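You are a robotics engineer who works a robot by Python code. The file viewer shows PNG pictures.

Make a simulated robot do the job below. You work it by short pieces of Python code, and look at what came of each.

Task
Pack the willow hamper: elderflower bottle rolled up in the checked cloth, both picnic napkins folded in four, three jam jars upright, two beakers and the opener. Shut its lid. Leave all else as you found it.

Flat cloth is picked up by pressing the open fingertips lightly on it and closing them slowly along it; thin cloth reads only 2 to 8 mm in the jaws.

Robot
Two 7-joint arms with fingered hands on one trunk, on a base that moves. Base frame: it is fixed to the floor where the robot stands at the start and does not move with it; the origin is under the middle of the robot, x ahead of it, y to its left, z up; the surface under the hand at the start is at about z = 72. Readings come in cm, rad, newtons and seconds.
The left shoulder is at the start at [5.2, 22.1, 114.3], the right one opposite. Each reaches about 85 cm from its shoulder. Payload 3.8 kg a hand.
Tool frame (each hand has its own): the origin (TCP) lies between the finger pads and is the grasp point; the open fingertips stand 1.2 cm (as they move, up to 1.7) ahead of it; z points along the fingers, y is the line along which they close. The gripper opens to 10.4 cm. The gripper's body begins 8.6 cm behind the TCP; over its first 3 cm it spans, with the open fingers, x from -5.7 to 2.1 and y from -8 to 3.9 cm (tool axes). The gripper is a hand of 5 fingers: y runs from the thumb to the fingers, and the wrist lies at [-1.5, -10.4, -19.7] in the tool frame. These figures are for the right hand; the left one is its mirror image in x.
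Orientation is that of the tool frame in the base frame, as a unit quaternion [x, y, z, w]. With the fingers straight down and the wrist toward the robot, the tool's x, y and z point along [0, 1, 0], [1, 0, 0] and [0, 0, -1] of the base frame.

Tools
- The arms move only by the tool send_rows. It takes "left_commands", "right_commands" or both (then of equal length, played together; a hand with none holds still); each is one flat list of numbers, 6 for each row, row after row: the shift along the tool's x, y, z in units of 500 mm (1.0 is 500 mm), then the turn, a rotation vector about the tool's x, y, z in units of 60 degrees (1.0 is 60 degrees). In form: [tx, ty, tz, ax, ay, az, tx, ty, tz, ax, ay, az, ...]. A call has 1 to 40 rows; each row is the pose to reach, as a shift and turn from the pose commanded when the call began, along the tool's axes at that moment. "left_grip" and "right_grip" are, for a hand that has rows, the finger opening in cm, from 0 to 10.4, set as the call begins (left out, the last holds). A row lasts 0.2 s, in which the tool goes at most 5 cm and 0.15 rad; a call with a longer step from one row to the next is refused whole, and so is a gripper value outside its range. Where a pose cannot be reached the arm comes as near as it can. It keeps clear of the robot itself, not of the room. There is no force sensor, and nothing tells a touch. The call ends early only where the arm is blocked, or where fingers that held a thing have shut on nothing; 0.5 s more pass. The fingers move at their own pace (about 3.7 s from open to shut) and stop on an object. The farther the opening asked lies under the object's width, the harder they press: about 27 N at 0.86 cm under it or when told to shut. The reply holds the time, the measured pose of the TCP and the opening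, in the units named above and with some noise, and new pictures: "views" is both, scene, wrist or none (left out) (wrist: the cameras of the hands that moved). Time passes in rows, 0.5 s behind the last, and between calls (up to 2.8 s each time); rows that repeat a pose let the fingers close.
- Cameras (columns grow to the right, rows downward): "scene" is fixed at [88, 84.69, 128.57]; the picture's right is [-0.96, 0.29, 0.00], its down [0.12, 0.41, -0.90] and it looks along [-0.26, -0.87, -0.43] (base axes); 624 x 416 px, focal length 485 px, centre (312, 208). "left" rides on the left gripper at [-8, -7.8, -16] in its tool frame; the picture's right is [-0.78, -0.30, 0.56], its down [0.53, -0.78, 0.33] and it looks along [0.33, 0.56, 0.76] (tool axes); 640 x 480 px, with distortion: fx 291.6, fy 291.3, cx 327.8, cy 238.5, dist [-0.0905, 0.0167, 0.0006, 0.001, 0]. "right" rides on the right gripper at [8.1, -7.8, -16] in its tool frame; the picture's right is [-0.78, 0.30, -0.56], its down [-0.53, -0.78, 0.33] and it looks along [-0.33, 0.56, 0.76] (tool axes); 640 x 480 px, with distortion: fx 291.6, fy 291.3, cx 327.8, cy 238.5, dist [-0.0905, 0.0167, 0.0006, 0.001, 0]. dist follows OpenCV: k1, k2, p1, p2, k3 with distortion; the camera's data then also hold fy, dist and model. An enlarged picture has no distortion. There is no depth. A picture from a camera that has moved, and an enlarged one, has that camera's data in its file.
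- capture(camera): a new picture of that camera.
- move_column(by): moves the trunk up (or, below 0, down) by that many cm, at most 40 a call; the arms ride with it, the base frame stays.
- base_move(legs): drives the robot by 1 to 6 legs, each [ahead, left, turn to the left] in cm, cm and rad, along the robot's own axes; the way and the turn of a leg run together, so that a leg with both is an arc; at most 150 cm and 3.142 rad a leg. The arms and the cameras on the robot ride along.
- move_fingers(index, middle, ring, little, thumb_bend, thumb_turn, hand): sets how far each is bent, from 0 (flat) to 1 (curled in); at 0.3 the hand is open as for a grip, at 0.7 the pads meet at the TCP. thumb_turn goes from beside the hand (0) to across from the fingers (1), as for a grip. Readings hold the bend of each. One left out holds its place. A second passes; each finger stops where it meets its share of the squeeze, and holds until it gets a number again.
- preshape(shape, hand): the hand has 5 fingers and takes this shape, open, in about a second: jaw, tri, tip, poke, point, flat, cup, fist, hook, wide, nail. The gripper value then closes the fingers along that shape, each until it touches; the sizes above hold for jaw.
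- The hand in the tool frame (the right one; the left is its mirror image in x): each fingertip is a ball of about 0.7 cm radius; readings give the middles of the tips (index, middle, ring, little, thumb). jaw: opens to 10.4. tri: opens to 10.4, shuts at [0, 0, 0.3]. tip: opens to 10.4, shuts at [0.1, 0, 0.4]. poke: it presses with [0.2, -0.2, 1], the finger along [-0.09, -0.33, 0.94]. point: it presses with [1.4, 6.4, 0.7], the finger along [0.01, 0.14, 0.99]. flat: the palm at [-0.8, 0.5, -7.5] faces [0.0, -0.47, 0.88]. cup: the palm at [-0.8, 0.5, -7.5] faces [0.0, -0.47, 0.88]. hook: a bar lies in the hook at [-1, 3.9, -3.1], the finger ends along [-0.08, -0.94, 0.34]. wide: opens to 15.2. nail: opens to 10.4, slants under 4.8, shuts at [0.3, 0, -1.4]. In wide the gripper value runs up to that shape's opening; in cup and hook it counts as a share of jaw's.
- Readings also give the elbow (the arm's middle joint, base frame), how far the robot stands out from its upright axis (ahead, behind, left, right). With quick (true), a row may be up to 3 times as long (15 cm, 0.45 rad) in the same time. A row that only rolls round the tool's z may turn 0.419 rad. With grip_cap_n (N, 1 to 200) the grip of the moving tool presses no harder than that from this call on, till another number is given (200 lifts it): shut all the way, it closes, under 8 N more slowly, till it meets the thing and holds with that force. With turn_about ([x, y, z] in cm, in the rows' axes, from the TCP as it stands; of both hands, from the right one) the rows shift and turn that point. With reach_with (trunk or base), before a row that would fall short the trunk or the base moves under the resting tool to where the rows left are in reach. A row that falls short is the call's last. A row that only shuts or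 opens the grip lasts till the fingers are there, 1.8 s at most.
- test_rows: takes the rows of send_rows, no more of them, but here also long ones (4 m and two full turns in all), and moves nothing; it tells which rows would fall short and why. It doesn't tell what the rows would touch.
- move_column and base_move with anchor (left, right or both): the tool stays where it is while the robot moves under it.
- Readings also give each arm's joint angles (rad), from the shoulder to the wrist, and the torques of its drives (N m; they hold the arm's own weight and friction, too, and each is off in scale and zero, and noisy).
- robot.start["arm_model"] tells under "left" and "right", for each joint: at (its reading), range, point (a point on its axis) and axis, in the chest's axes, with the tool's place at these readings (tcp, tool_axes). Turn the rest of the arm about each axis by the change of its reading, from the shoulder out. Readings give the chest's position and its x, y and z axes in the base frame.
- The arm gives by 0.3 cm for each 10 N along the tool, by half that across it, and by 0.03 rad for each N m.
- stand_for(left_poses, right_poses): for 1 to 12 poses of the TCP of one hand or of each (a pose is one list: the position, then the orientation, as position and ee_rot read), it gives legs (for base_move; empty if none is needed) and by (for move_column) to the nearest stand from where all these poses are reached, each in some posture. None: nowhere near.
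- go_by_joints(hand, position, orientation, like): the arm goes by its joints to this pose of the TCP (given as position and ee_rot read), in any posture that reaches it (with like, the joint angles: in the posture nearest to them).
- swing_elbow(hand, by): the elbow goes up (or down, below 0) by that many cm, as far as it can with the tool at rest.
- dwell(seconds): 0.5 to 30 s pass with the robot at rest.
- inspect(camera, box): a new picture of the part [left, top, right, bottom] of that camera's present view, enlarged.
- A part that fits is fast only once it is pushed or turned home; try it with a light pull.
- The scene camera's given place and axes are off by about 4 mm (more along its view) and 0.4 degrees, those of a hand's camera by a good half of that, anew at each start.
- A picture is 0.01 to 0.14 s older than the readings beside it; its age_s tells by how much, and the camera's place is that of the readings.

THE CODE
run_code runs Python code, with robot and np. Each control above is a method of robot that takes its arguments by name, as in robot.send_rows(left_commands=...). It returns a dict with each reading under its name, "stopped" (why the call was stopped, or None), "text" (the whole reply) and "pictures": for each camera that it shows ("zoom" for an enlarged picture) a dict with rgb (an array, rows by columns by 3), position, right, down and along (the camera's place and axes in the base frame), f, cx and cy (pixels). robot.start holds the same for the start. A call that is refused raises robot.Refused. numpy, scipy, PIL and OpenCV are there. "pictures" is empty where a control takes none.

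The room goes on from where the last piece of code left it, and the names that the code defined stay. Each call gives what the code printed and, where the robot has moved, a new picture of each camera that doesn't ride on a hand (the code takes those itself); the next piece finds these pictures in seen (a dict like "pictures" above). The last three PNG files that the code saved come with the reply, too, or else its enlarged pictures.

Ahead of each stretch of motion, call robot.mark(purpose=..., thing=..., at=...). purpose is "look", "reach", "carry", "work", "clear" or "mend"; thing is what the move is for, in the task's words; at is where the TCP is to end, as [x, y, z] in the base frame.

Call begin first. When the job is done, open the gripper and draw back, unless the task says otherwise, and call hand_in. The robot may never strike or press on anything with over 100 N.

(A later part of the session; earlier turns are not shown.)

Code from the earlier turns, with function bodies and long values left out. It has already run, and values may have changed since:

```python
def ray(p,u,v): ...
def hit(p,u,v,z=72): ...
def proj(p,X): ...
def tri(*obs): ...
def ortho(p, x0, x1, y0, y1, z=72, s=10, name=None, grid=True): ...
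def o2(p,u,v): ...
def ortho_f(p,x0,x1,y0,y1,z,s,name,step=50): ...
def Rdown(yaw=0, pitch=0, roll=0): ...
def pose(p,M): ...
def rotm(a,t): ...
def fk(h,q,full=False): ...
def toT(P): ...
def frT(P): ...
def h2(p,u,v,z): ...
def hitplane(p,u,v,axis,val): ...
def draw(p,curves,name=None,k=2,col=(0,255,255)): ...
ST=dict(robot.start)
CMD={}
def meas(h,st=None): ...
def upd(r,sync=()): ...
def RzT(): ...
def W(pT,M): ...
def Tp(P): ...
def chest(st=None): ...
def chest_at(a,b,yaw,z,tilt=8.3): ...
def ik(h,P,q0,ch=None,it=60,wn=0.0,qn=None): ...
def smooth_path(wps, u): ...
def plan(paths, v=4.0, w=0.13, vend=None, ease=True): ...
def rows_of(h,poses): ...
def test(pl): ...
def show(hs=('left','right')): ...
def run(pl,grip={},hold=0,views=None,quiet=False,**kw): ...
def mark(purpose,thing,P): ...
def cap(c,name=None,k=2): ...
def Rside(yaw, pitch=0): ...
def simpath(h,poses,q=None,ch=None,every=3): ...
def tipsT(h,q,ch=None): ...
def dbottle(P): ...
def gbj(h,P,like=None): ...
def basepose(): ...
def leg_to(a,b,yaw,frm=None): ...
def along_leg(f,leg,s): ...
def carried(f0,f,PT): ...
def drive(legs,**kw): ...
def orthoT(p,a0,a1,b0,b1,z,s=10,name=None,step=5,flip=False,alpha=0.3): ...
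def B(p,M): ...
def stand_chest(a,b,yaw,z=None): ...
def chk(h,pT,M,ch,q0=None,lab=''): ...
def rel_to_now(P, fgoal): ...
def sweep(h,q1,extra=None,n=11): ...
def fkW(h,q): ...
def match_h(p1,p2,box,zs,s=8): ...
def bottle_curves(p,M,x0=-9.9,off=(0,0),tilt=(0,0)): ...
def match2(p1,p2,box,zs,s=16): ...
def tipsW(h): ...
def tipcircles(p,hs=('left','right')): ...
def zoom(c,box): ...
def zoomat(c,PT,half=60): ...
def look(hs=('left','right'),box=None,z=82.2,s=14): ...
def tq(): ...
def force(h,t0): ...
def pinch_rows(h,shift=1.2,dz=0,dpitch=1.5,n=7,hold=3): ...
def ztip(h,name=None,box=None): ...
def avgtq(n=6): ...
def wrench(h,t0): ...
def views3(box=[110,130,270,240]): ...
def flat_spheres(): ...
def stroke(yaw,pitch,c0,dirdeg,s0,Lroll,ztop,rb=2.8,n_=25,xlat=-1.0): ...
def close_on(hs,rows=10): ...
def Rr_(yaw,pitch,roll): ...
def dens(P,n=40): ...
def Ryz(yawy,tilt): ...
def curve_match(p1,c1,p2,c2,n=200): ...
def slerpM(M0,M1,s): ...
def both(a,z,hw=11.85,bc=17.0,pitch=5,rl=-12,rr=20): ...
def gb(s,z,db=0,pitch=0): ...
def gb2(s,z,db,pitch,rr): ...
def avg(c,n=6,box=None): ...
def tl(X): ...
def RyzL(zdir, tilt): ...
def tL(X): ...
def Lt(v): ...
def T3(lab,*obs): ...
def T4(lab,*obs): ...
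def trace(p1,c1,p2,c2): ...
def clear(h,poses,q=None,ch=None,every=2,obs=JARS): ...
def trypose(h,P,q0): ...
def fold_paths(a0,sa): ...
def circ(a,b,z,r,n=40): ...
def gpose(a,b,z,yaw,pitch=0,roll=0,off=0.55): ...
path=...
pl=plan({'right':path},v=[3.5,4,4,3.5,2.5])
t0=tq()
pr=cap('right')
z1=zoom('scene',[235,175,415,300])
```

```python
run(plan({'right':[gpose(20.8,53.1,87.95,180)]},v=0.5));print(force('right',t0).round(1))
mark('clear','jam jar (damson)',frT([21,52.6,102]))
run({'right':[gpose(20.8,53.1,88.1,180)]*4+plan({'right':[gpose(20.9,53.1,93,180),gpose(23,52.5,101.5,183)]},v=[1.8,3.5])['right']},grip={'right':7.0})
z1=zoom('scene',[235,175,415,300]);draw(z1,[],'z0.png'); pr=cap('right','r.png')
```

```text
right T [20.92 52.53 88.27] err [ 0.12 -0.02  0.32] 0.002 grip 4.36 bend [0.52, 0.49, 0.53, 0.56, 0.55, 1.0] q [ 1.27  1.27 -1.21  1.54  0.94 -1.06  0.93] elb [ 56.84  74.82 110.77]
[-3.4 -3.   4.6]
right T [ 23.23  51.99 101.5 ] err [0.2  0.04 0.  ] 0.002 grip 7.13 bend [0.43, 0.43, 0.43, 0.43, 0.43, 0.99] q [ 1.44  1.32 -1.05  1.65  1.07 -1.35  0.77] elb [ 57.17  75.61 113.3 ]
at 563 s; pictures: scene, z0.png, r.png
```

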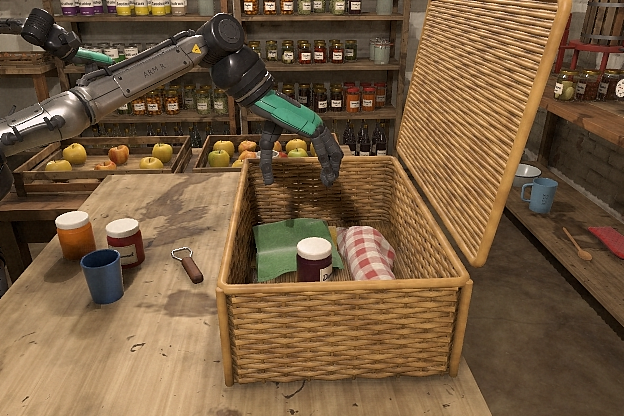

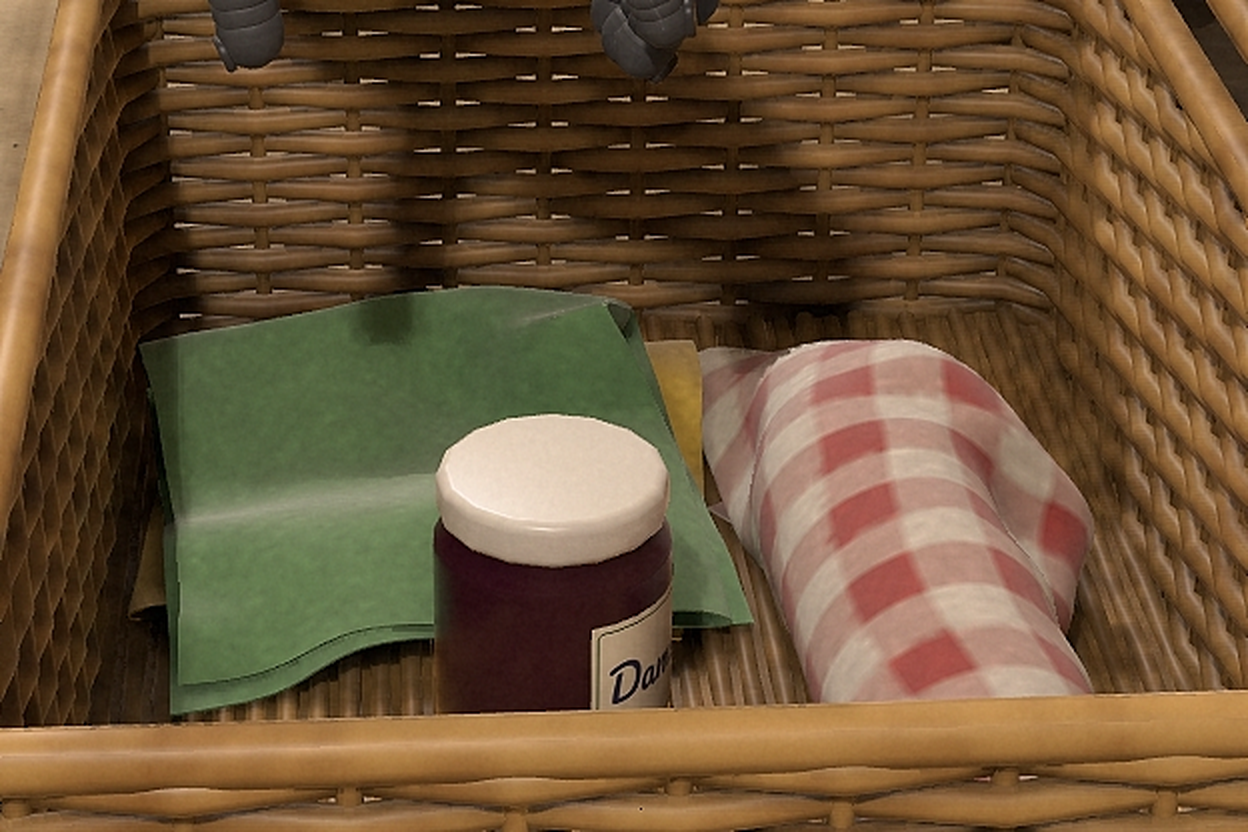

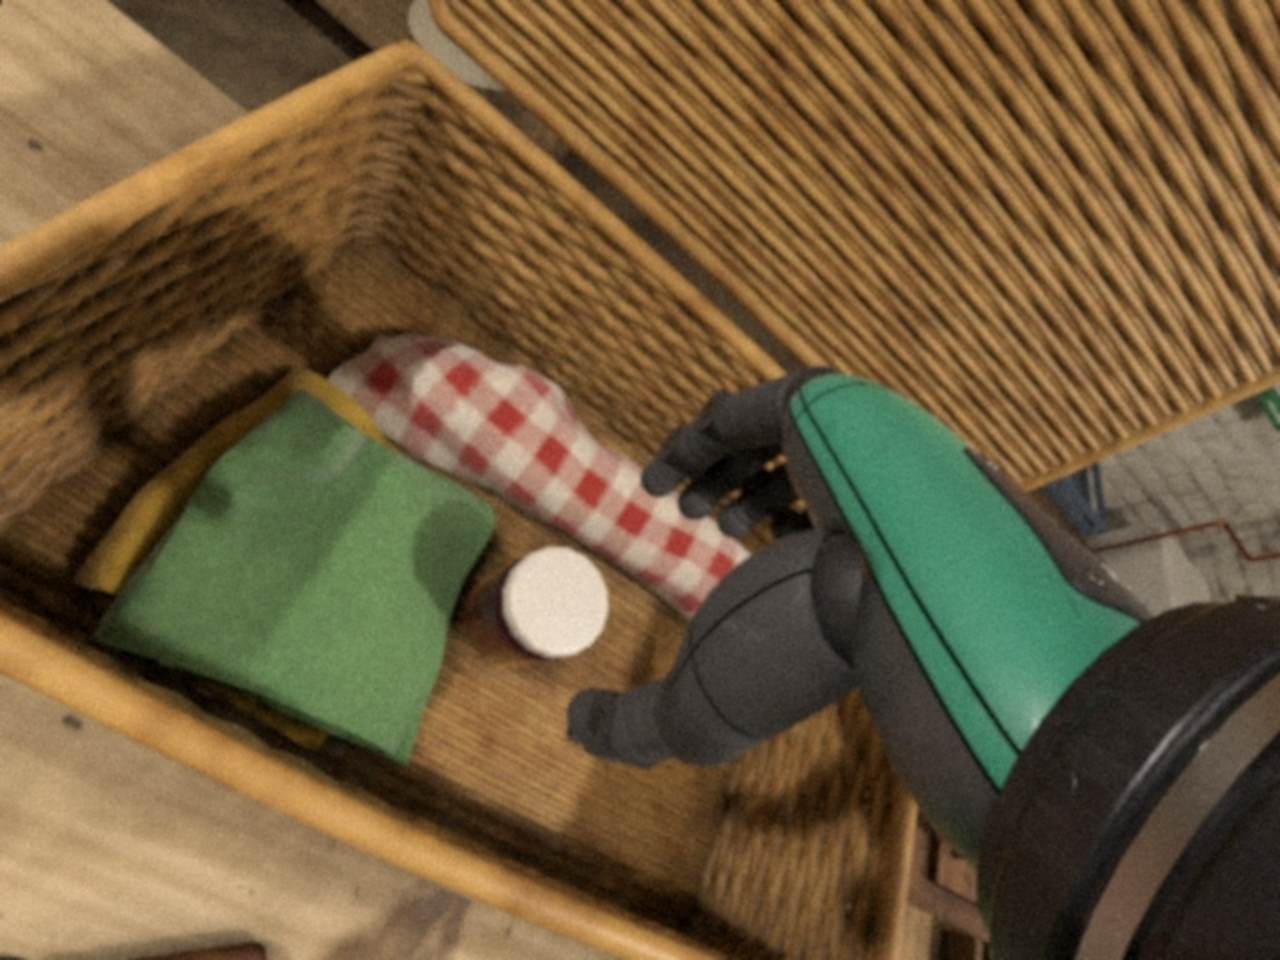

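```python
print(h2(pr,557,601,90.1).round(1))
pa=[gpose(36,49,102,225),gpose(50,43.5,99,268),gpose(54,42.3,94,278),gpose(54,42.3,87.4,278)]
pl=plan({'right':pa},v=4);test(pl);q=clear('right',pl['right'],every=4)
pb=[gpose(36,49,102,225),gpose(56,42,99,295),gpose(63.8,38.6,94,315),gpose(63.8,38.6,87.4,315)]
pl=plan({'right':pb},v=4);test(pl);q=clear('right',pl['right'],every=4)
```

```text
[21.  53.1 90.1]
17 rows: every row is in reach
0 [ 1.43  1.33 -1.05  1.67  1.09 -1.34  0.74] e0.0 elb [ 57.5  76.  113.4] wr [ 34.   54.3 121.3] cam [ 32.2  44.5 117.6] quince 40.1 red 33.7 blue 30.0
4 [ 1.38  1.57 -1.03  1.95  1.43 -1.16  0.36] e0.0 elb [ 62.3  80.4 115.2] wr [ 40.3  56.7 121.7] cam [ 43.4  47.2 118. ] quince 34.3 red 29.9 blue 30.0
8 [ 1.39  1.7  -1.06  2.16  1.76 -1.06 -0.09] e0.0 elb [ 65.5  82.4 116.4] wr [ 45.5  56.6 121.2] cam [ 52.7  49.7 117.5] quince 30.8 red 28.5 blue 28.2
12 [ 1.37  1.71 -1.12  2.33  1.97 -1.03 -0.49] e0.0 elb [ 65.7  82.5 116.3] wr [ 49.9  53.7 118.1] cam [ 59.5  51.1 114.4] quince 27.0 red 26.2 blue 25.3
16 [ 1.19  1.66 -1.33  2.36  1.79 -0.78 -0.66] e0.0 elb [ 64.4  81.8 115.1] wr [ 51.6  52.5 107.1] cam [ 61.5  51.2 103.4] quince 17.1 red 16.6 blue 14.8
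22 rows: every row is in reach
0 [ 1.43  1.33 -1.05  1.67  1.09 -1.34  0.74] e0.0 elb [ 57.5  76.  113.4] wr [ 34.   54.3 121.3] cam [ 32.2  44.5 117.6] quince 40.1 red 33.8 blue 30.0
4 [ 1.38  1.56 -1.03  1.95  1.43 -1.16  0.36] e0.0 elb [ 62.2  80.4 115.2] wr [ 40.3  56.7 121.7] cam [ 43.3  47.2 118. ] quince 34.3 red 29.9 blue 30.1
8 [ 1.39  1.7  -1.05  2.14  1.78 -1.07 -0.1 ] e0.0 elb [ 65.5  82.4 116.4] wr [ 45.1  57.1 121.4] cam [ 52.3  50.1 117.7] quince 31.2 red 28.8 blue 28.4
12 [ 1.4   1.71 -1.09  2.24  2.04 -1.12 -0.55] e0.0 elb [ 65.7  82.5 116.4] wr [ 47.7  55.2 120.3] cam [ 57.3  52.5 116.6] quince 29.9 red 28.4 blue 27.3
16 [ 1.39  1.6  -1.12  2.37  2.13 -1.2  -0.84] e0.0 elb [ 63.   80.9 115.2] wr [ 51.5  50.2 118.2] cam [ 61.2  52.4 114.5] quince 27.5 red 27.0 blue 25.5
20 [ 1.21  1.42 -1.3   2.44  1.87 -1.07 -0.97] e0.0 elb [ 59.4  77.9 111.8] wr [ 55.7  45.3 108.3] cam [ 64.4  50.2 104.6] quince 17.6 red 18.5 blue 17.0
21 [ 1.19  1.41 -1.32  2.43  1.84 -1.05 -0.98] e0.0 elb [ 59.4  77.8 111.5] wr [ 55.7  45.3 107.1] cam [ 64.4  50.2 103.4] quince 16.5 red 17.5 blue 16.0
at 563 s; pictures: scene
```

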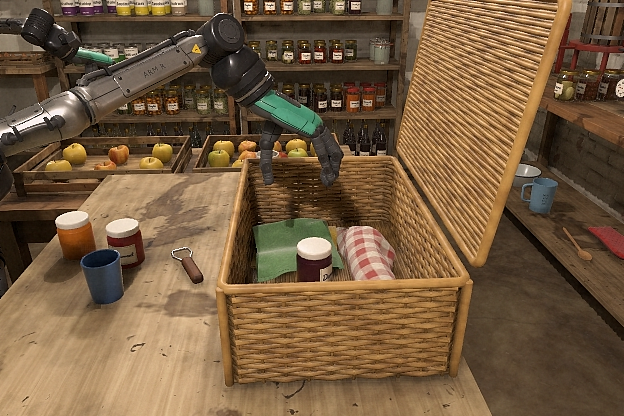

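```python
mark('reach','jam jar (redcurrant)',frT([54.4,42.3,87.4]))
pl=plan({'right':[gpose(36,49,102,222),gpose(50,43.5,99,262),gpose(54,42.3,94,270)]},v=[4.5,4.5,2.5],w=0.14)
run(pl,grip={'right':7.8})
pr=cap('right','r.png');zj2=zoom('right',[220,220,420,400])
draw(zj2,[circ(54,42.3,89.3,2.75),circ(54,42.3,82,2.85)],'z0.png')
```

```text
right T [54.7  42.28 94.06] err [ 0.15 -0.02  0.06] 0.004 grip 7.92 bend [0.4, 0.4, 0.4, 0.41, 0.39, 0.99] q [ 1.32  1.74 -1.23  2.46  1.82 -0.89 -0.41] elb [ 66.32  82.81 116.39]
at 566 s; pictures: scene, r.png, z0.png
```

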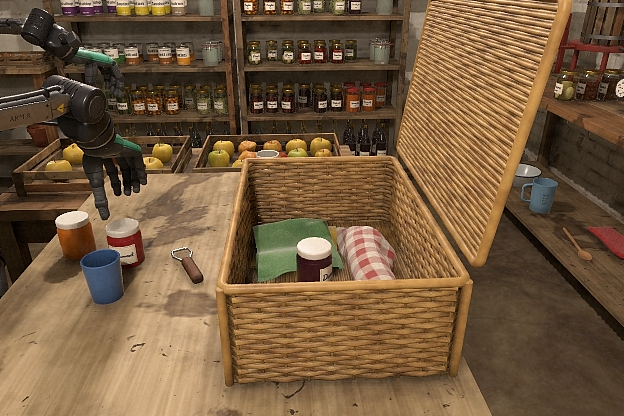

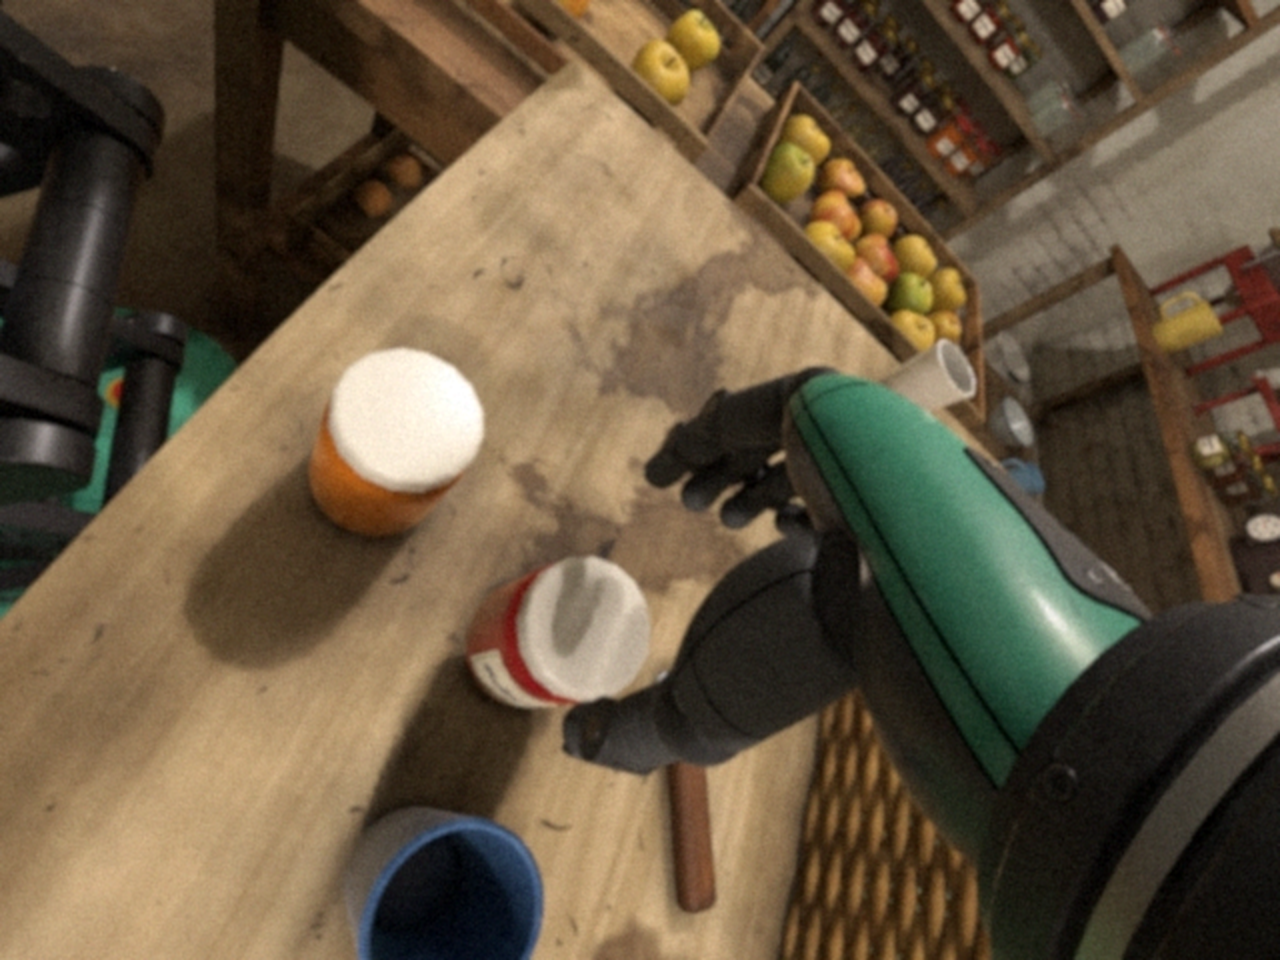

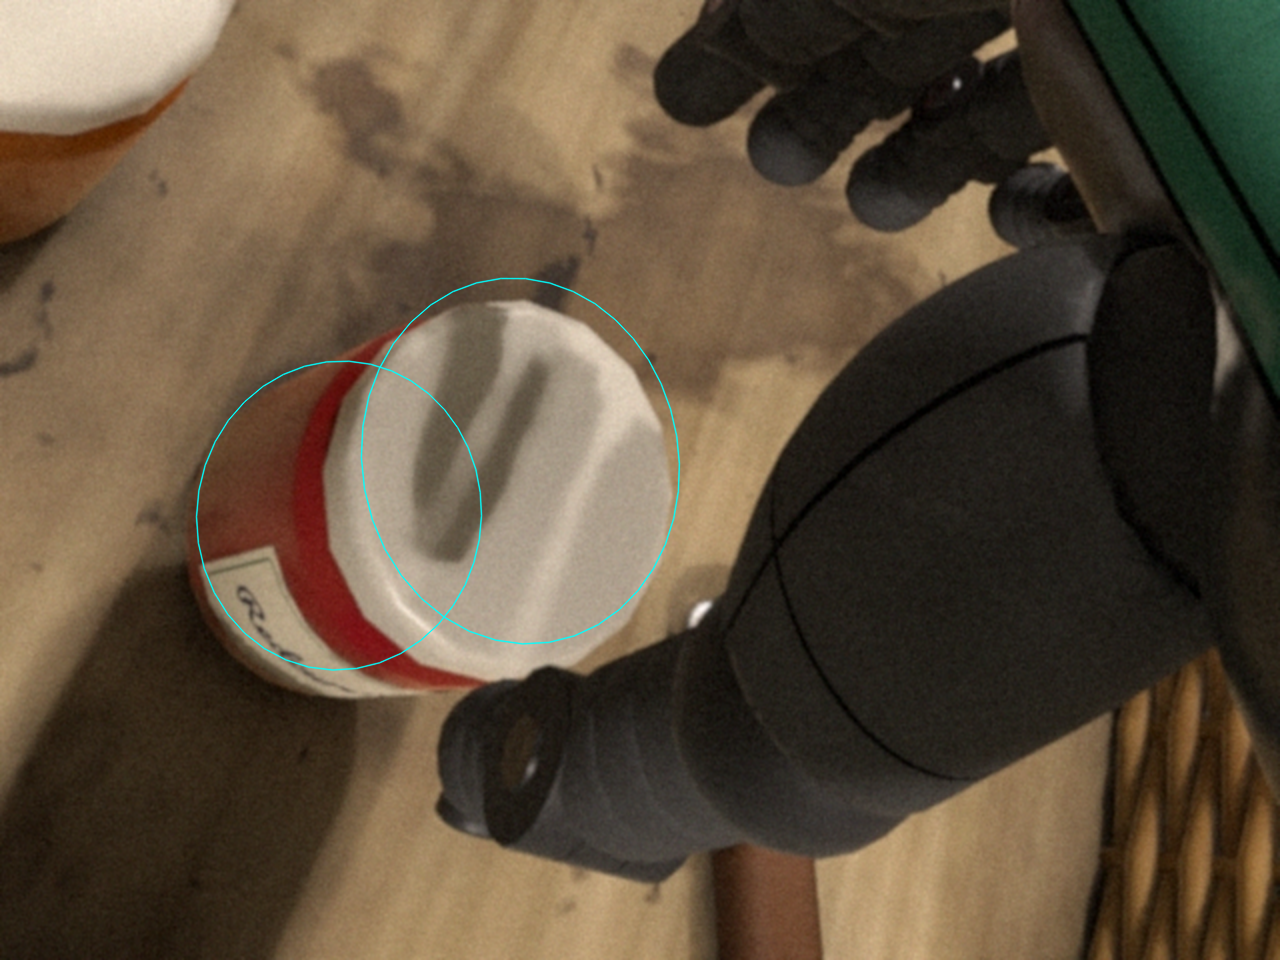

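```python
c=h2(zj2,511,485,89.3);cq=h2(pr,408,414,89.3);print(c.round(2),cq.round(2),h2(pr,452,915,89.1).round(1))
run(plan({'right':[gpose(c[0]-0.12,c[1],87.4,271)]},v=2.0))
mark('carry','jam jar (redcurrant)',frT([21,59.2,88.2]))
run({'right':[CMD['right']]*7+plan({'right':[gpose(c[0]-0.3,c[1],92,271)]},v=2.0)['right']},grip={'right':3.8})
print(ST['right_fingertips']);pr=cap('right','r.png')
path=[gpose(51,44,101,264),gpose(40,51,106,238),gpose(27,58,105.5,208),gpose(21,59.6,99.5,196),gpose(20.8,59.6,92.5,195)]
pl=plan({'right':path},v=[3.5,4.5,4.5,3.5,2.5],w=0.14);test(pl)
```

```text
[54.1  42.88 89.3 ] [64.08 39.15 89.3 ] [54.8 53.1 89.1]
right T [54.66 42.83 87.45] err [ 0.13 -0.06  0.05] 0.007 grip 7.92 bend [0.4, 0.4, 0.4, 0.41, 0.39, 0.99] q [ 1.19  1.72 -1.35  2.42  1.69 -0.72 -0.49] elb [ 65.59  82.43 115.91]
right T [54.47 42.9  92.07] err [0.12 0.01 0.07] 0.005 grip 4.36 bend [0.54, 0.51, 0.55, 0.57, 0.55, 1.0] q [ 1.26  1.76 -1.24  2.44  1.81 -0.83 -0.48] elb [ 66.57  82.99 116.61]
[[0.63, 2.81, 0.36], [-1.26, 3.15, 0.39], [-2.86, 2.73, -0.06], [-4.22, 2.64, -1.16], [0.02, -3.25, 0.25]]
17 rows: every row is in reach
at 571 s; pictures: scene, r.png
```

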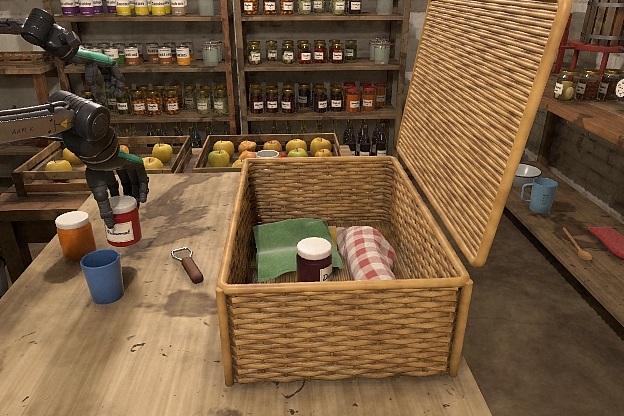

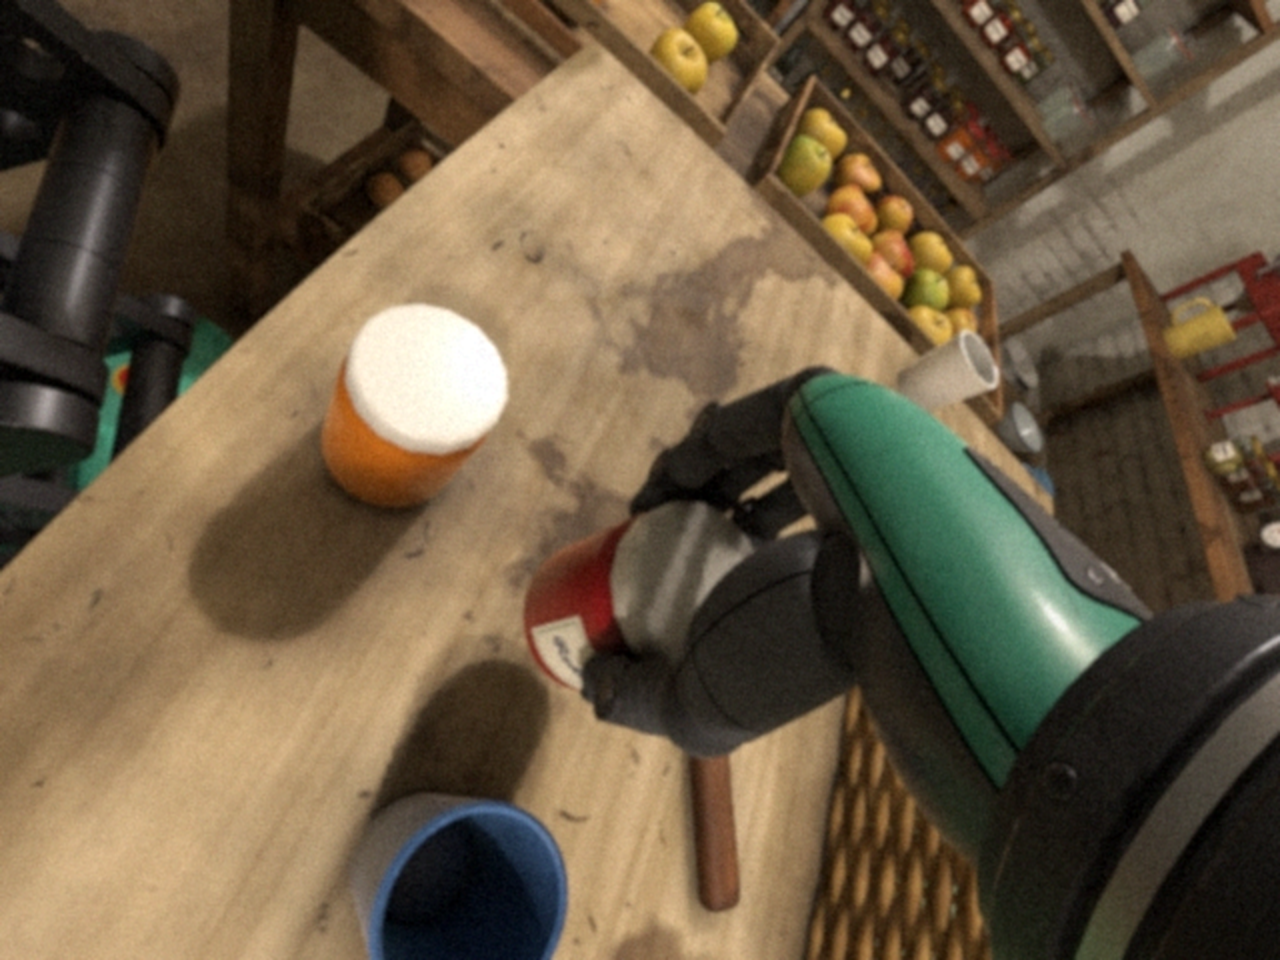

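```python
path=[gpose(51,44,101,264),gpose(40,51,106,238),gpose(27,58,105.5,208),gpose(21.2,59.6,101,196),gpose(20.7,59.6,96.5,195),gpose(20.7,59.6,91.5,195)]
run(plan({'right':path},v=[3.5,4.5,4.5,3.5,2.5,2],w=0.14));t0=tq()
z1=zoom('scene',[235,175,415,300]);draw(z1,[],'z0.png'); pr=cap('right','r.png')
```

```text
right T [21.   59.07 91.5 ] err [0.15 0.   0.  ] 0.004 grip 4.36 bend [0.54, 0.5, 0.55, 0.57, 0.55, 1.0] q [ 1.18  1.45 -1.07  1.51  1.28 -0.93  0.39] elb [ 59.95  78.38 112.61]
at 575 s; pictures: scene, z0.png, r.png
```

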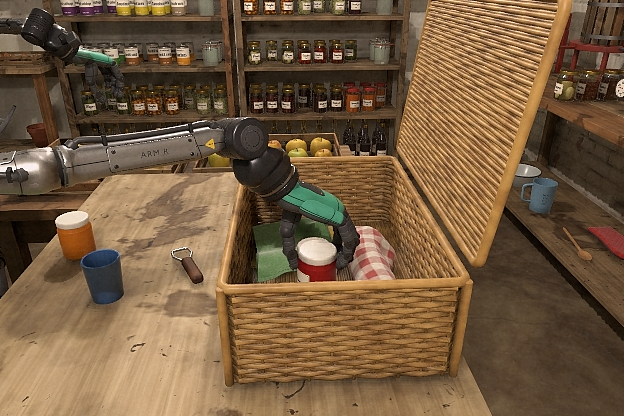

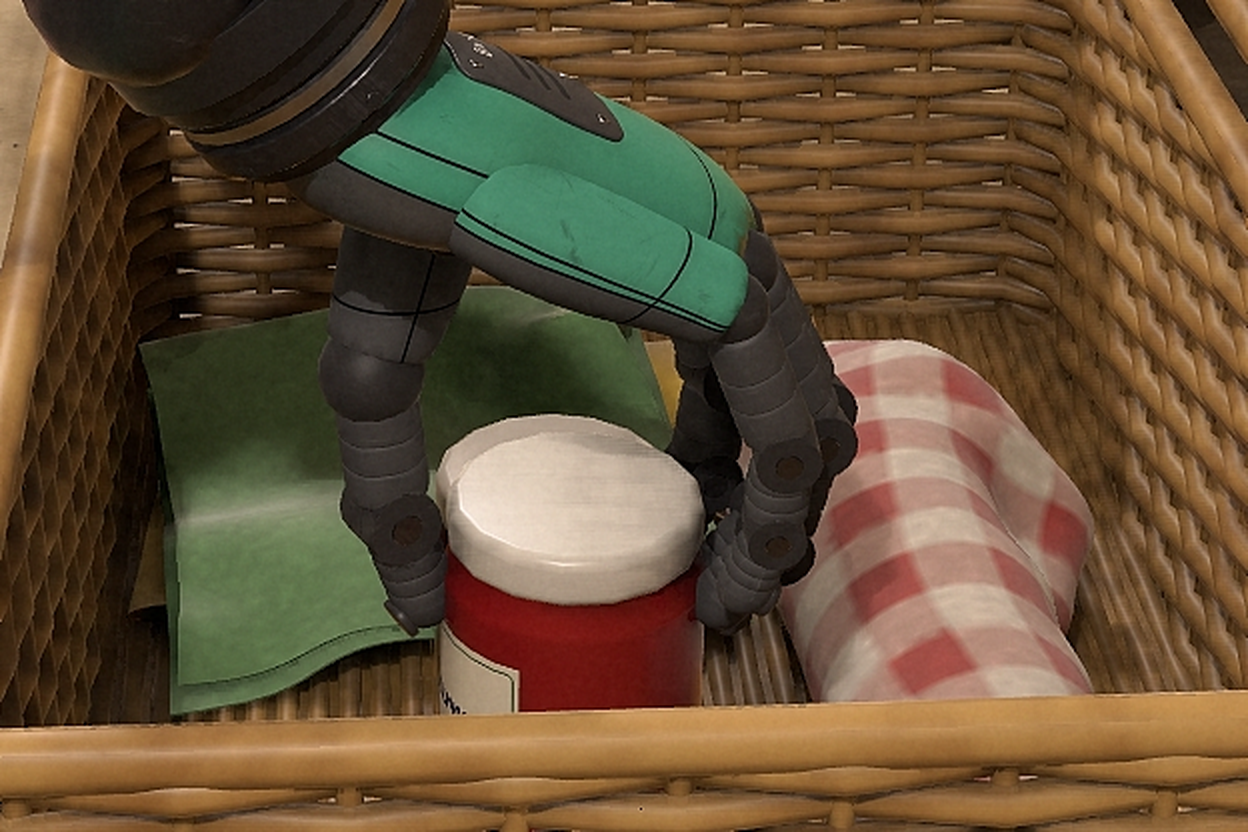

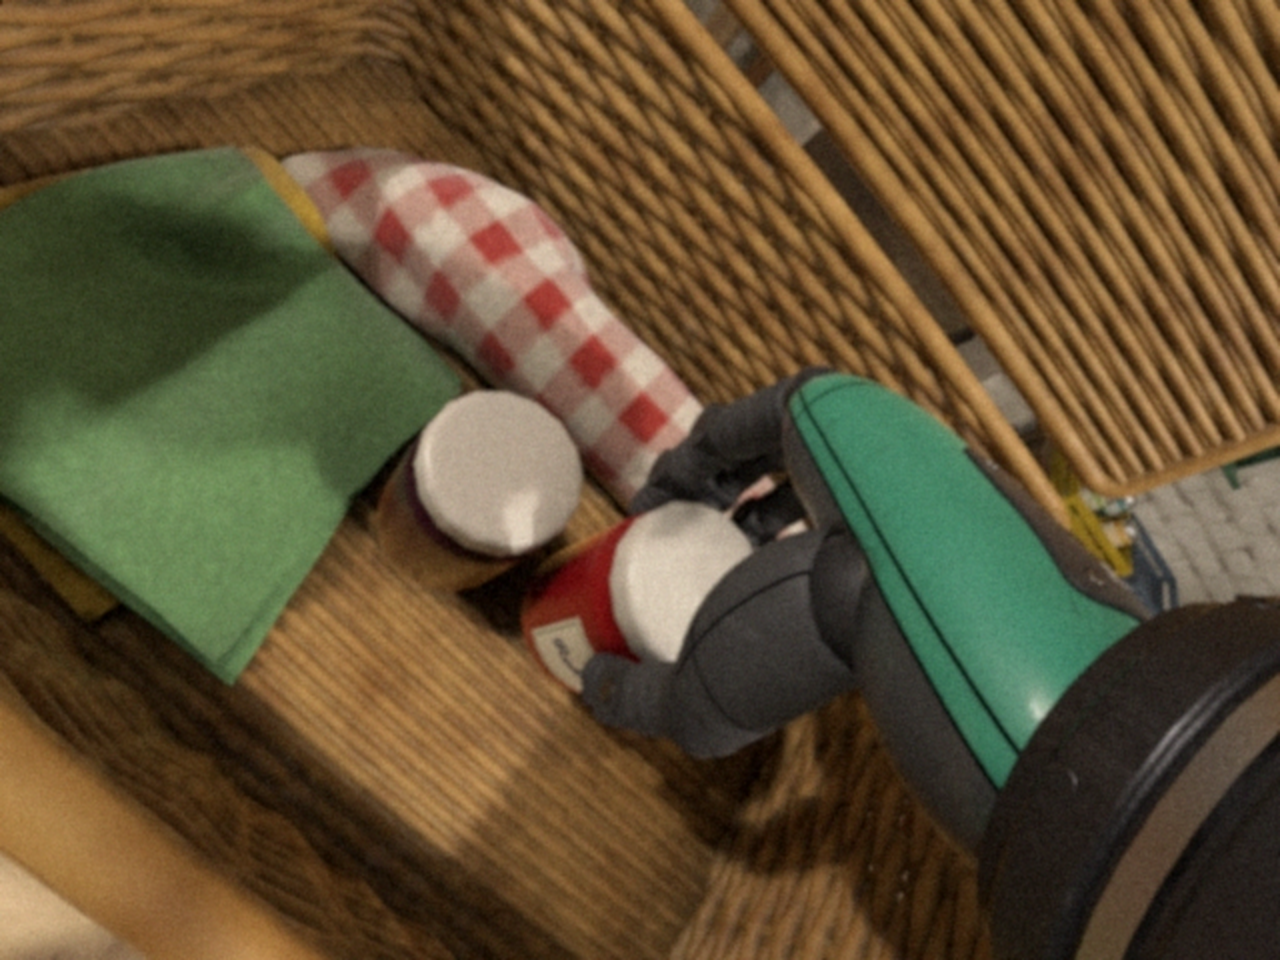

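```python
run(plan({'right':[gpose(20.7,59.5,89.2,195),gpose(20.7,59.5,87.97,195)]},v=[1.5,0.6]));f=force('right',t0);print(f.round(1))
ez=toT(meas('right')[0])[2]-87.97
if ez>0.2:
    mark('clear','jam jar (redcurrant)',frT([21,59,102]))
    run({'right':[gpose(20.7,59.5,88.1,195)]*4+plan({'right':[gpose(20.8,59.5,93,195),gpose(23.5,58.5,101.5,200)]},v=[1.8,3.5])['right']},grip={'right':7.0})
    pr=cap('right','r.png')
    pl=plan({'right':[gpose(37,52,102,235),gpose(56,42.5,99.5,298),gpose(64,39.1,94,318),gpose(64,39.1,87.4,318)]},v=4.5,w=0.14);test(pl);q=clear('right',pl['right'],every=4)
```

```text
right T [20.95 58.95 88.23] err [ 0.11 -0.02  0.26] 0.004 grip 4.36 bend [0.54, 0.51, 0.56, 0.57, 0.54, 1.0] q [ 1.21  1.43 -1.2   1.49  1.26 -0.83  0.42] elb [ 59.68  78.12 112.39]
[3.3 0.2 7.5]
right T [ 23.84  58.05 101.54] err [0.15 0.07 0.04] 0.005 grip 7.26 bend [0.43, 0.42, 0.43, 0.43, 0.42, 0.99] q [ 1.36  1.51 -1.02  1.62  1.37 -1.16  0.3 ] elb [ 61.03  79.45 114.58]
18 rows: every row is in reach
0 [ 1.36  1.53 -1.02  1.65  1.41 -1.15  0.26] e0.0 elb [ 61.4  79.7 114.8] wr [ 33.9  62.9 121.4] cam [ 35.1  53.  117.6] quince 40.3 red 33.7 blue 32.5
4 [ 1.36  1.74 -1.04  2.    1.78 -1.07 -0.14] e0.0 elb [ 66.4  82.8 116.8] wr [ 41.9  61.2 121.7] cam [ 48.1  53.4 118. ] quince 34.0 red 30.2 blue 28.8
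8 [ 1.39  1.76 -1.08  2.18  2.06 -1.13 -0.58] e0.0 elb [ 66.9  83.  116.9] wr [ 46.2  57.8 121. ] cam [ 55.6  54.4 117.3] quince 31.5 red 29.4 blue 28.0
12 [ 1.39  1.62 -1.1   2.32  2.17 -1.23 -0.87] e0.0 elb [ 63.6  81.3 115.6] wr [ 50.1  51.4 119.3] cam [ 59.9  53.5 115.6] quince 29.0 red 28.0 blue 26.4
16 [ 1.21  1.42 -1.28  2.44  1.9  -1.1  -1.02] e0.0 elb [ 59.5  77.9 111.9] wr [ 55.6  45.4 108.6] cam [ 64.   50.7 104.9] quince 18.0 red 18.7 blue 17.1
17 [ 1.18  1.41 -1.31  2.42  1.87 -1.08 -1.04] e0.0 elb [ 59.4  77.8 111.5] wr [ 55.6  45.4 107.1] cam [ 64.   50.7 103.4] quince 16.8 red 17.5 blue 15.7
at 579 s; pictures: scene, r.png
```

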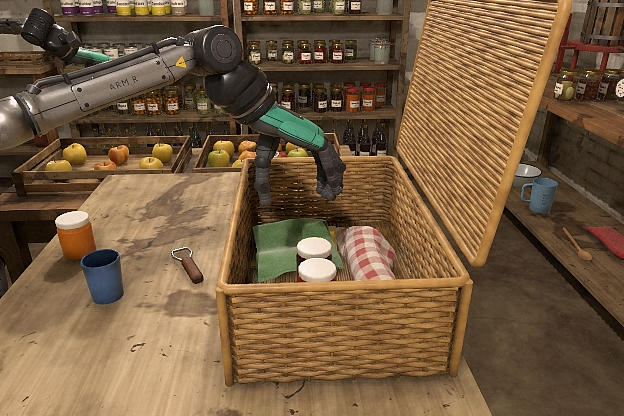

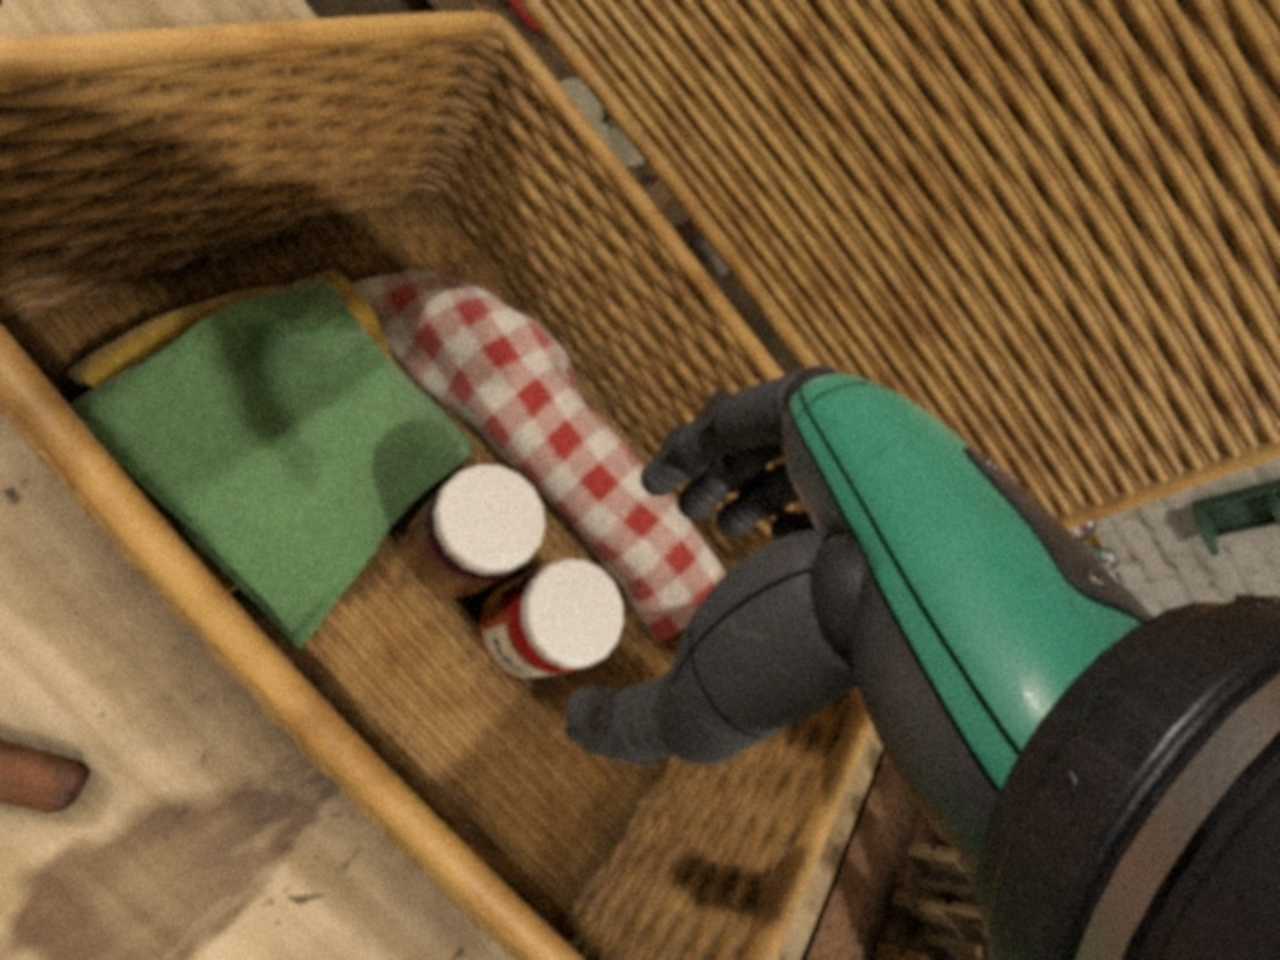

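```python
print(h2(pr,490,518,90.1).round(1),h2(pr,575,612,90.1).round(1),'roll end',h2(pr,658,640,85).round(1),'rim',[h2(pr,*uv,97.3).round(1) for uv in [(745,955),(845,740)]])
mark('reach','jam jar (quince)',frT([64.4,39.5,87.4]))
run(plan({'right':[gpose(37,52,102,235),gpose(56,42.5,99.5,298),gpose(63.9,39.1,94,318)]},v=[4.5,4.5,2.5],w=0.14),grip={'right':7.8})
pr=cap('right','r.png');zj2=zoom('right',[220,220,420,400])
draw(zj2,[circ(64,39.1,89.3,2.75),circ(64,39.1,82,2.85)],'z0.png')
```

```text
[21.2 53.1 90.1] [21.  59.6 90.1] roll end [15.5 66.2 85. ] rim [array([28.8, 71.9, 97.3]), array([18.4, 72.2, 97.3])]
right T [64.35 39.44 94.  ] err [ 0.09 -0.07  0.  ] 0.003 grip 7.99 bend [0.4, 0.4, 0.4, 0.43, 0.39, 0.99] q [ 1.3   1.43 -1.19  2.46  2.03 -1.19 -0.96] elb [ 59.52  77.99 113.  ]
at 583 s; pictures: scene, r.png, z0.png
```

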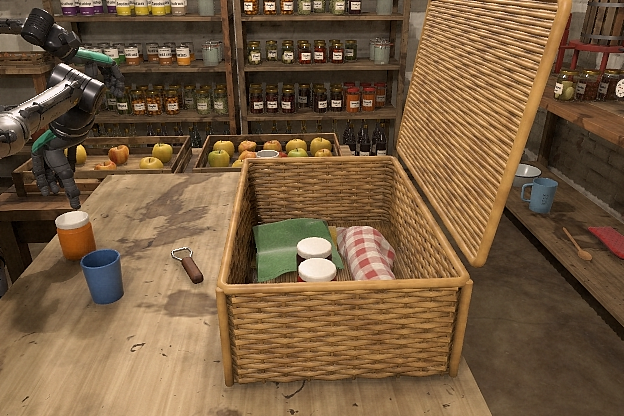

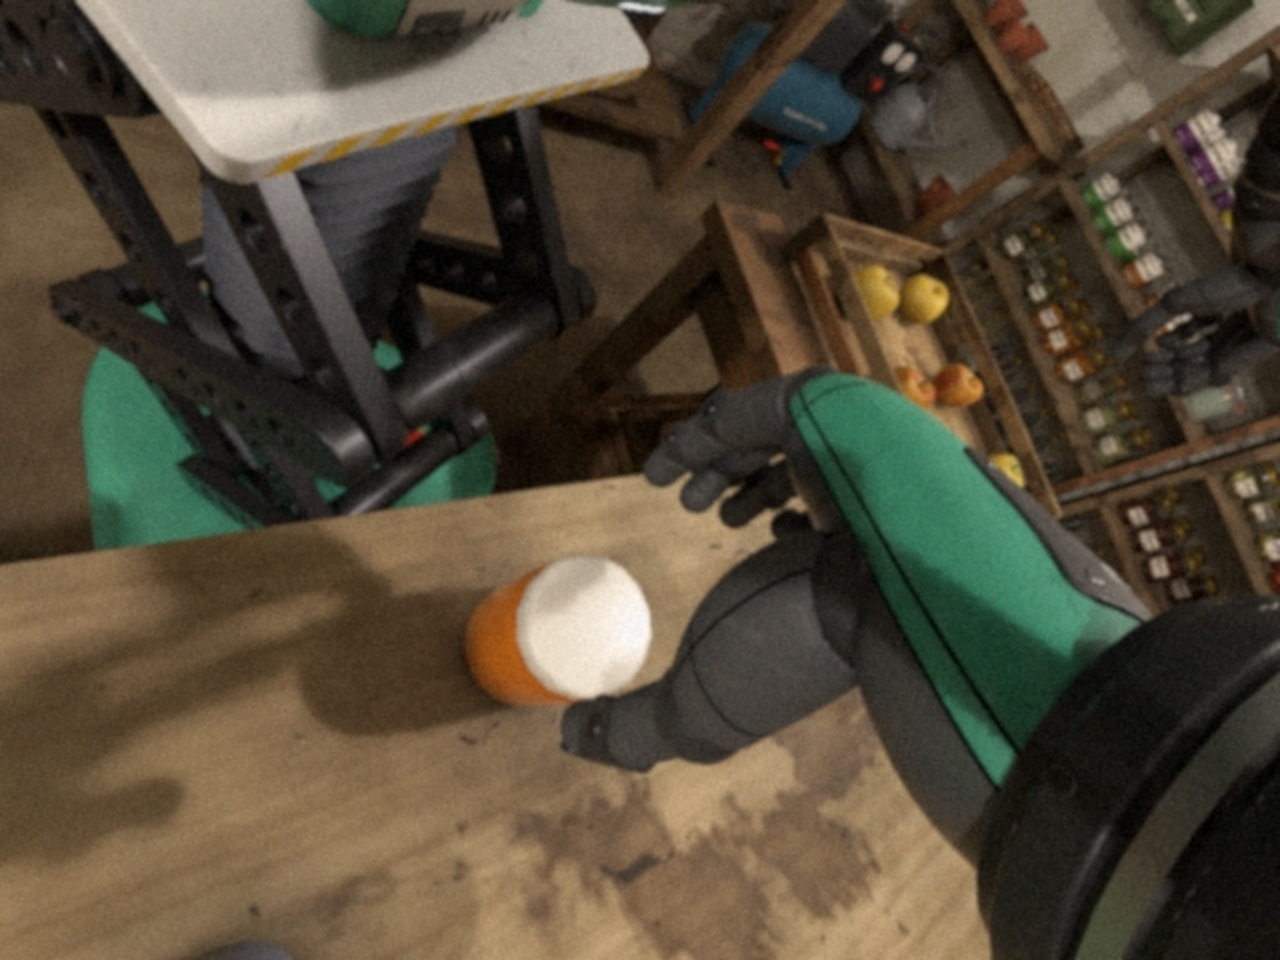

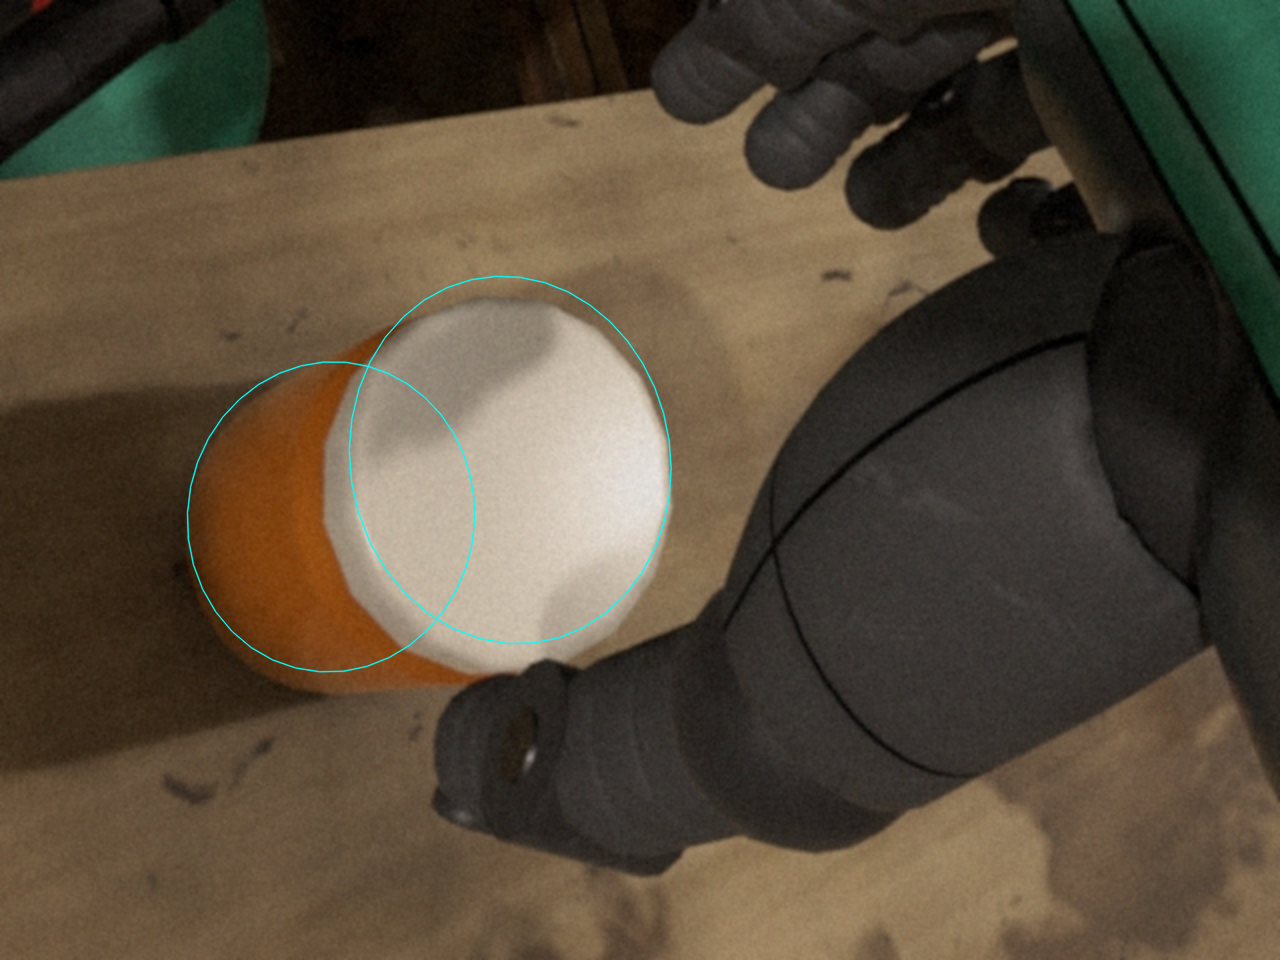

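```python
c=h2(zj2,513,482,89.3);print(c.round(2))
run(plan({'right':[gpose(c[0]-0.1,c[1]+0.05,87.4,318)]},v=2.0))
mark('carry','jam jar (quince)',frT([21,65.3,88.2]))
run({'right':[CMD['right']]*7+plan({'right':[gpose(c[0]-0.5,c[1]+0.1,92,318)]},v=2.0)['right']},grip={'right':3.8})
print(ST['right_fingertips']);pr=cap('right','r.png')
path=[gpose(58,42,101,305),gpose(42,53,106,255),gpose(27.5,63,105.5,202),gpose(21.4,65.8,101,183),gpose(20.9,65.8,96.5,181),gpose(20.9,65.8,91.5,181)]
pl=plan({'right':path},v=[3.5,4.5,4.5,3.5,2.5,2],w=0.14);test(pl);q=clear('right',pl['right'],every=4)
```

```text
[63.61 39.35 89.3 ]
right T [63.93 39.8  87.42] err [ 0.06 -0.01  0.02] 0.006 grip 7.99 bend [0.4, 0.4, 0.4, 0.43, 0.39, 0.99] q [ 1.16  1.42 -1.28  2.42  1.88 -1.08 -1.06] elb [ 59.7   78.04 111.58]
right T [63.58 39.88 92.09] err [0.1  0.02 0.09] 0.002 grip 4.36 bend [0.53, 0.5, 0.55, 0.57, 0.55, 1.0] q [ 1.23  1.44 -1.19  2.44  2.   -1.17 -1.01] elb [ 59.83  78.38 112.69]
[[0.62, 2.92, 0.39], [-1.12, 3.23, 0.43], [-2.64, 2.68, 0.02], [-4.29, 2.54, -1.11], [0.15, -3.07, 0.3]]
25 rows: every row is in reach
0 [ 1.25  1.45 -1.17  2.43  2.02 -1.19 -1.  ] e0.0 elb [ 59.9  78.3 112.9] wr [ 54.7  45.8 112.8] cam [ 63.1  51.1 109.1] quince 21.9 red 22.1 blue 20.7
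4 [ 1.41  1.64 -1.01  2.29  2.24 -1.32 -0.86] e0.0 elb [ 64.   81.5 116. ] wr [ 49.6  52.6 122.4] cam [ 59.4  54.6 118.6] quince 32.3 red 31.2 blue 29.4
8 [ 1.42  1.8  -0.98  2.09  2.16 -1.27 -0.64] e0.0 elb [ 68.   83.5 117.4] wr [ 45.2  61.1 125.4] cam [ 54.6  57.8 121.7] quince 37.1 red 34.7 blue 32.4
12 [ 1.36  1.81 -0.96  1.9   1.93 -1.18 -0.31] e0.0 elb [ 68.3  83.6 117.8] wr [ 41.3  66.3 125.6] cam [ 47.6  58.6 121.9] quince 39.6 red 35.6 blue 33.1
16 [ 1.29  1.7  -0.89  1.71  1.56 -1.18  0.17] e0.0 elb [ 65.5  82.3 117. ] wr [ 37.1  67.8 125.3] cam [ 38.4  57.9 121.5] quince 43.1 red 37.3 blue 34.9
20 [ 1.19  1.53 -0.94  1.5   1.23 -1.11  0.53] e0.0 elb [ 61.5  79.8 114.4] wr [ 31.4  67.  117.8] cam [ 29.   57.3 114.1] quince 43.9 red 35.8 blue 32.8
24 [ 1.1   1.53 -1.03  1.5   1.2  -0.94  0.6 ] e0.0 elb [ 61.5  79.8 113.7] wr [ 31.3  66.9 111.2] cam [ 28.8  57.3 107.5] quince 40.6 red 31.6 blue 29.0
at 588 s; pictures: scene, r.png
```

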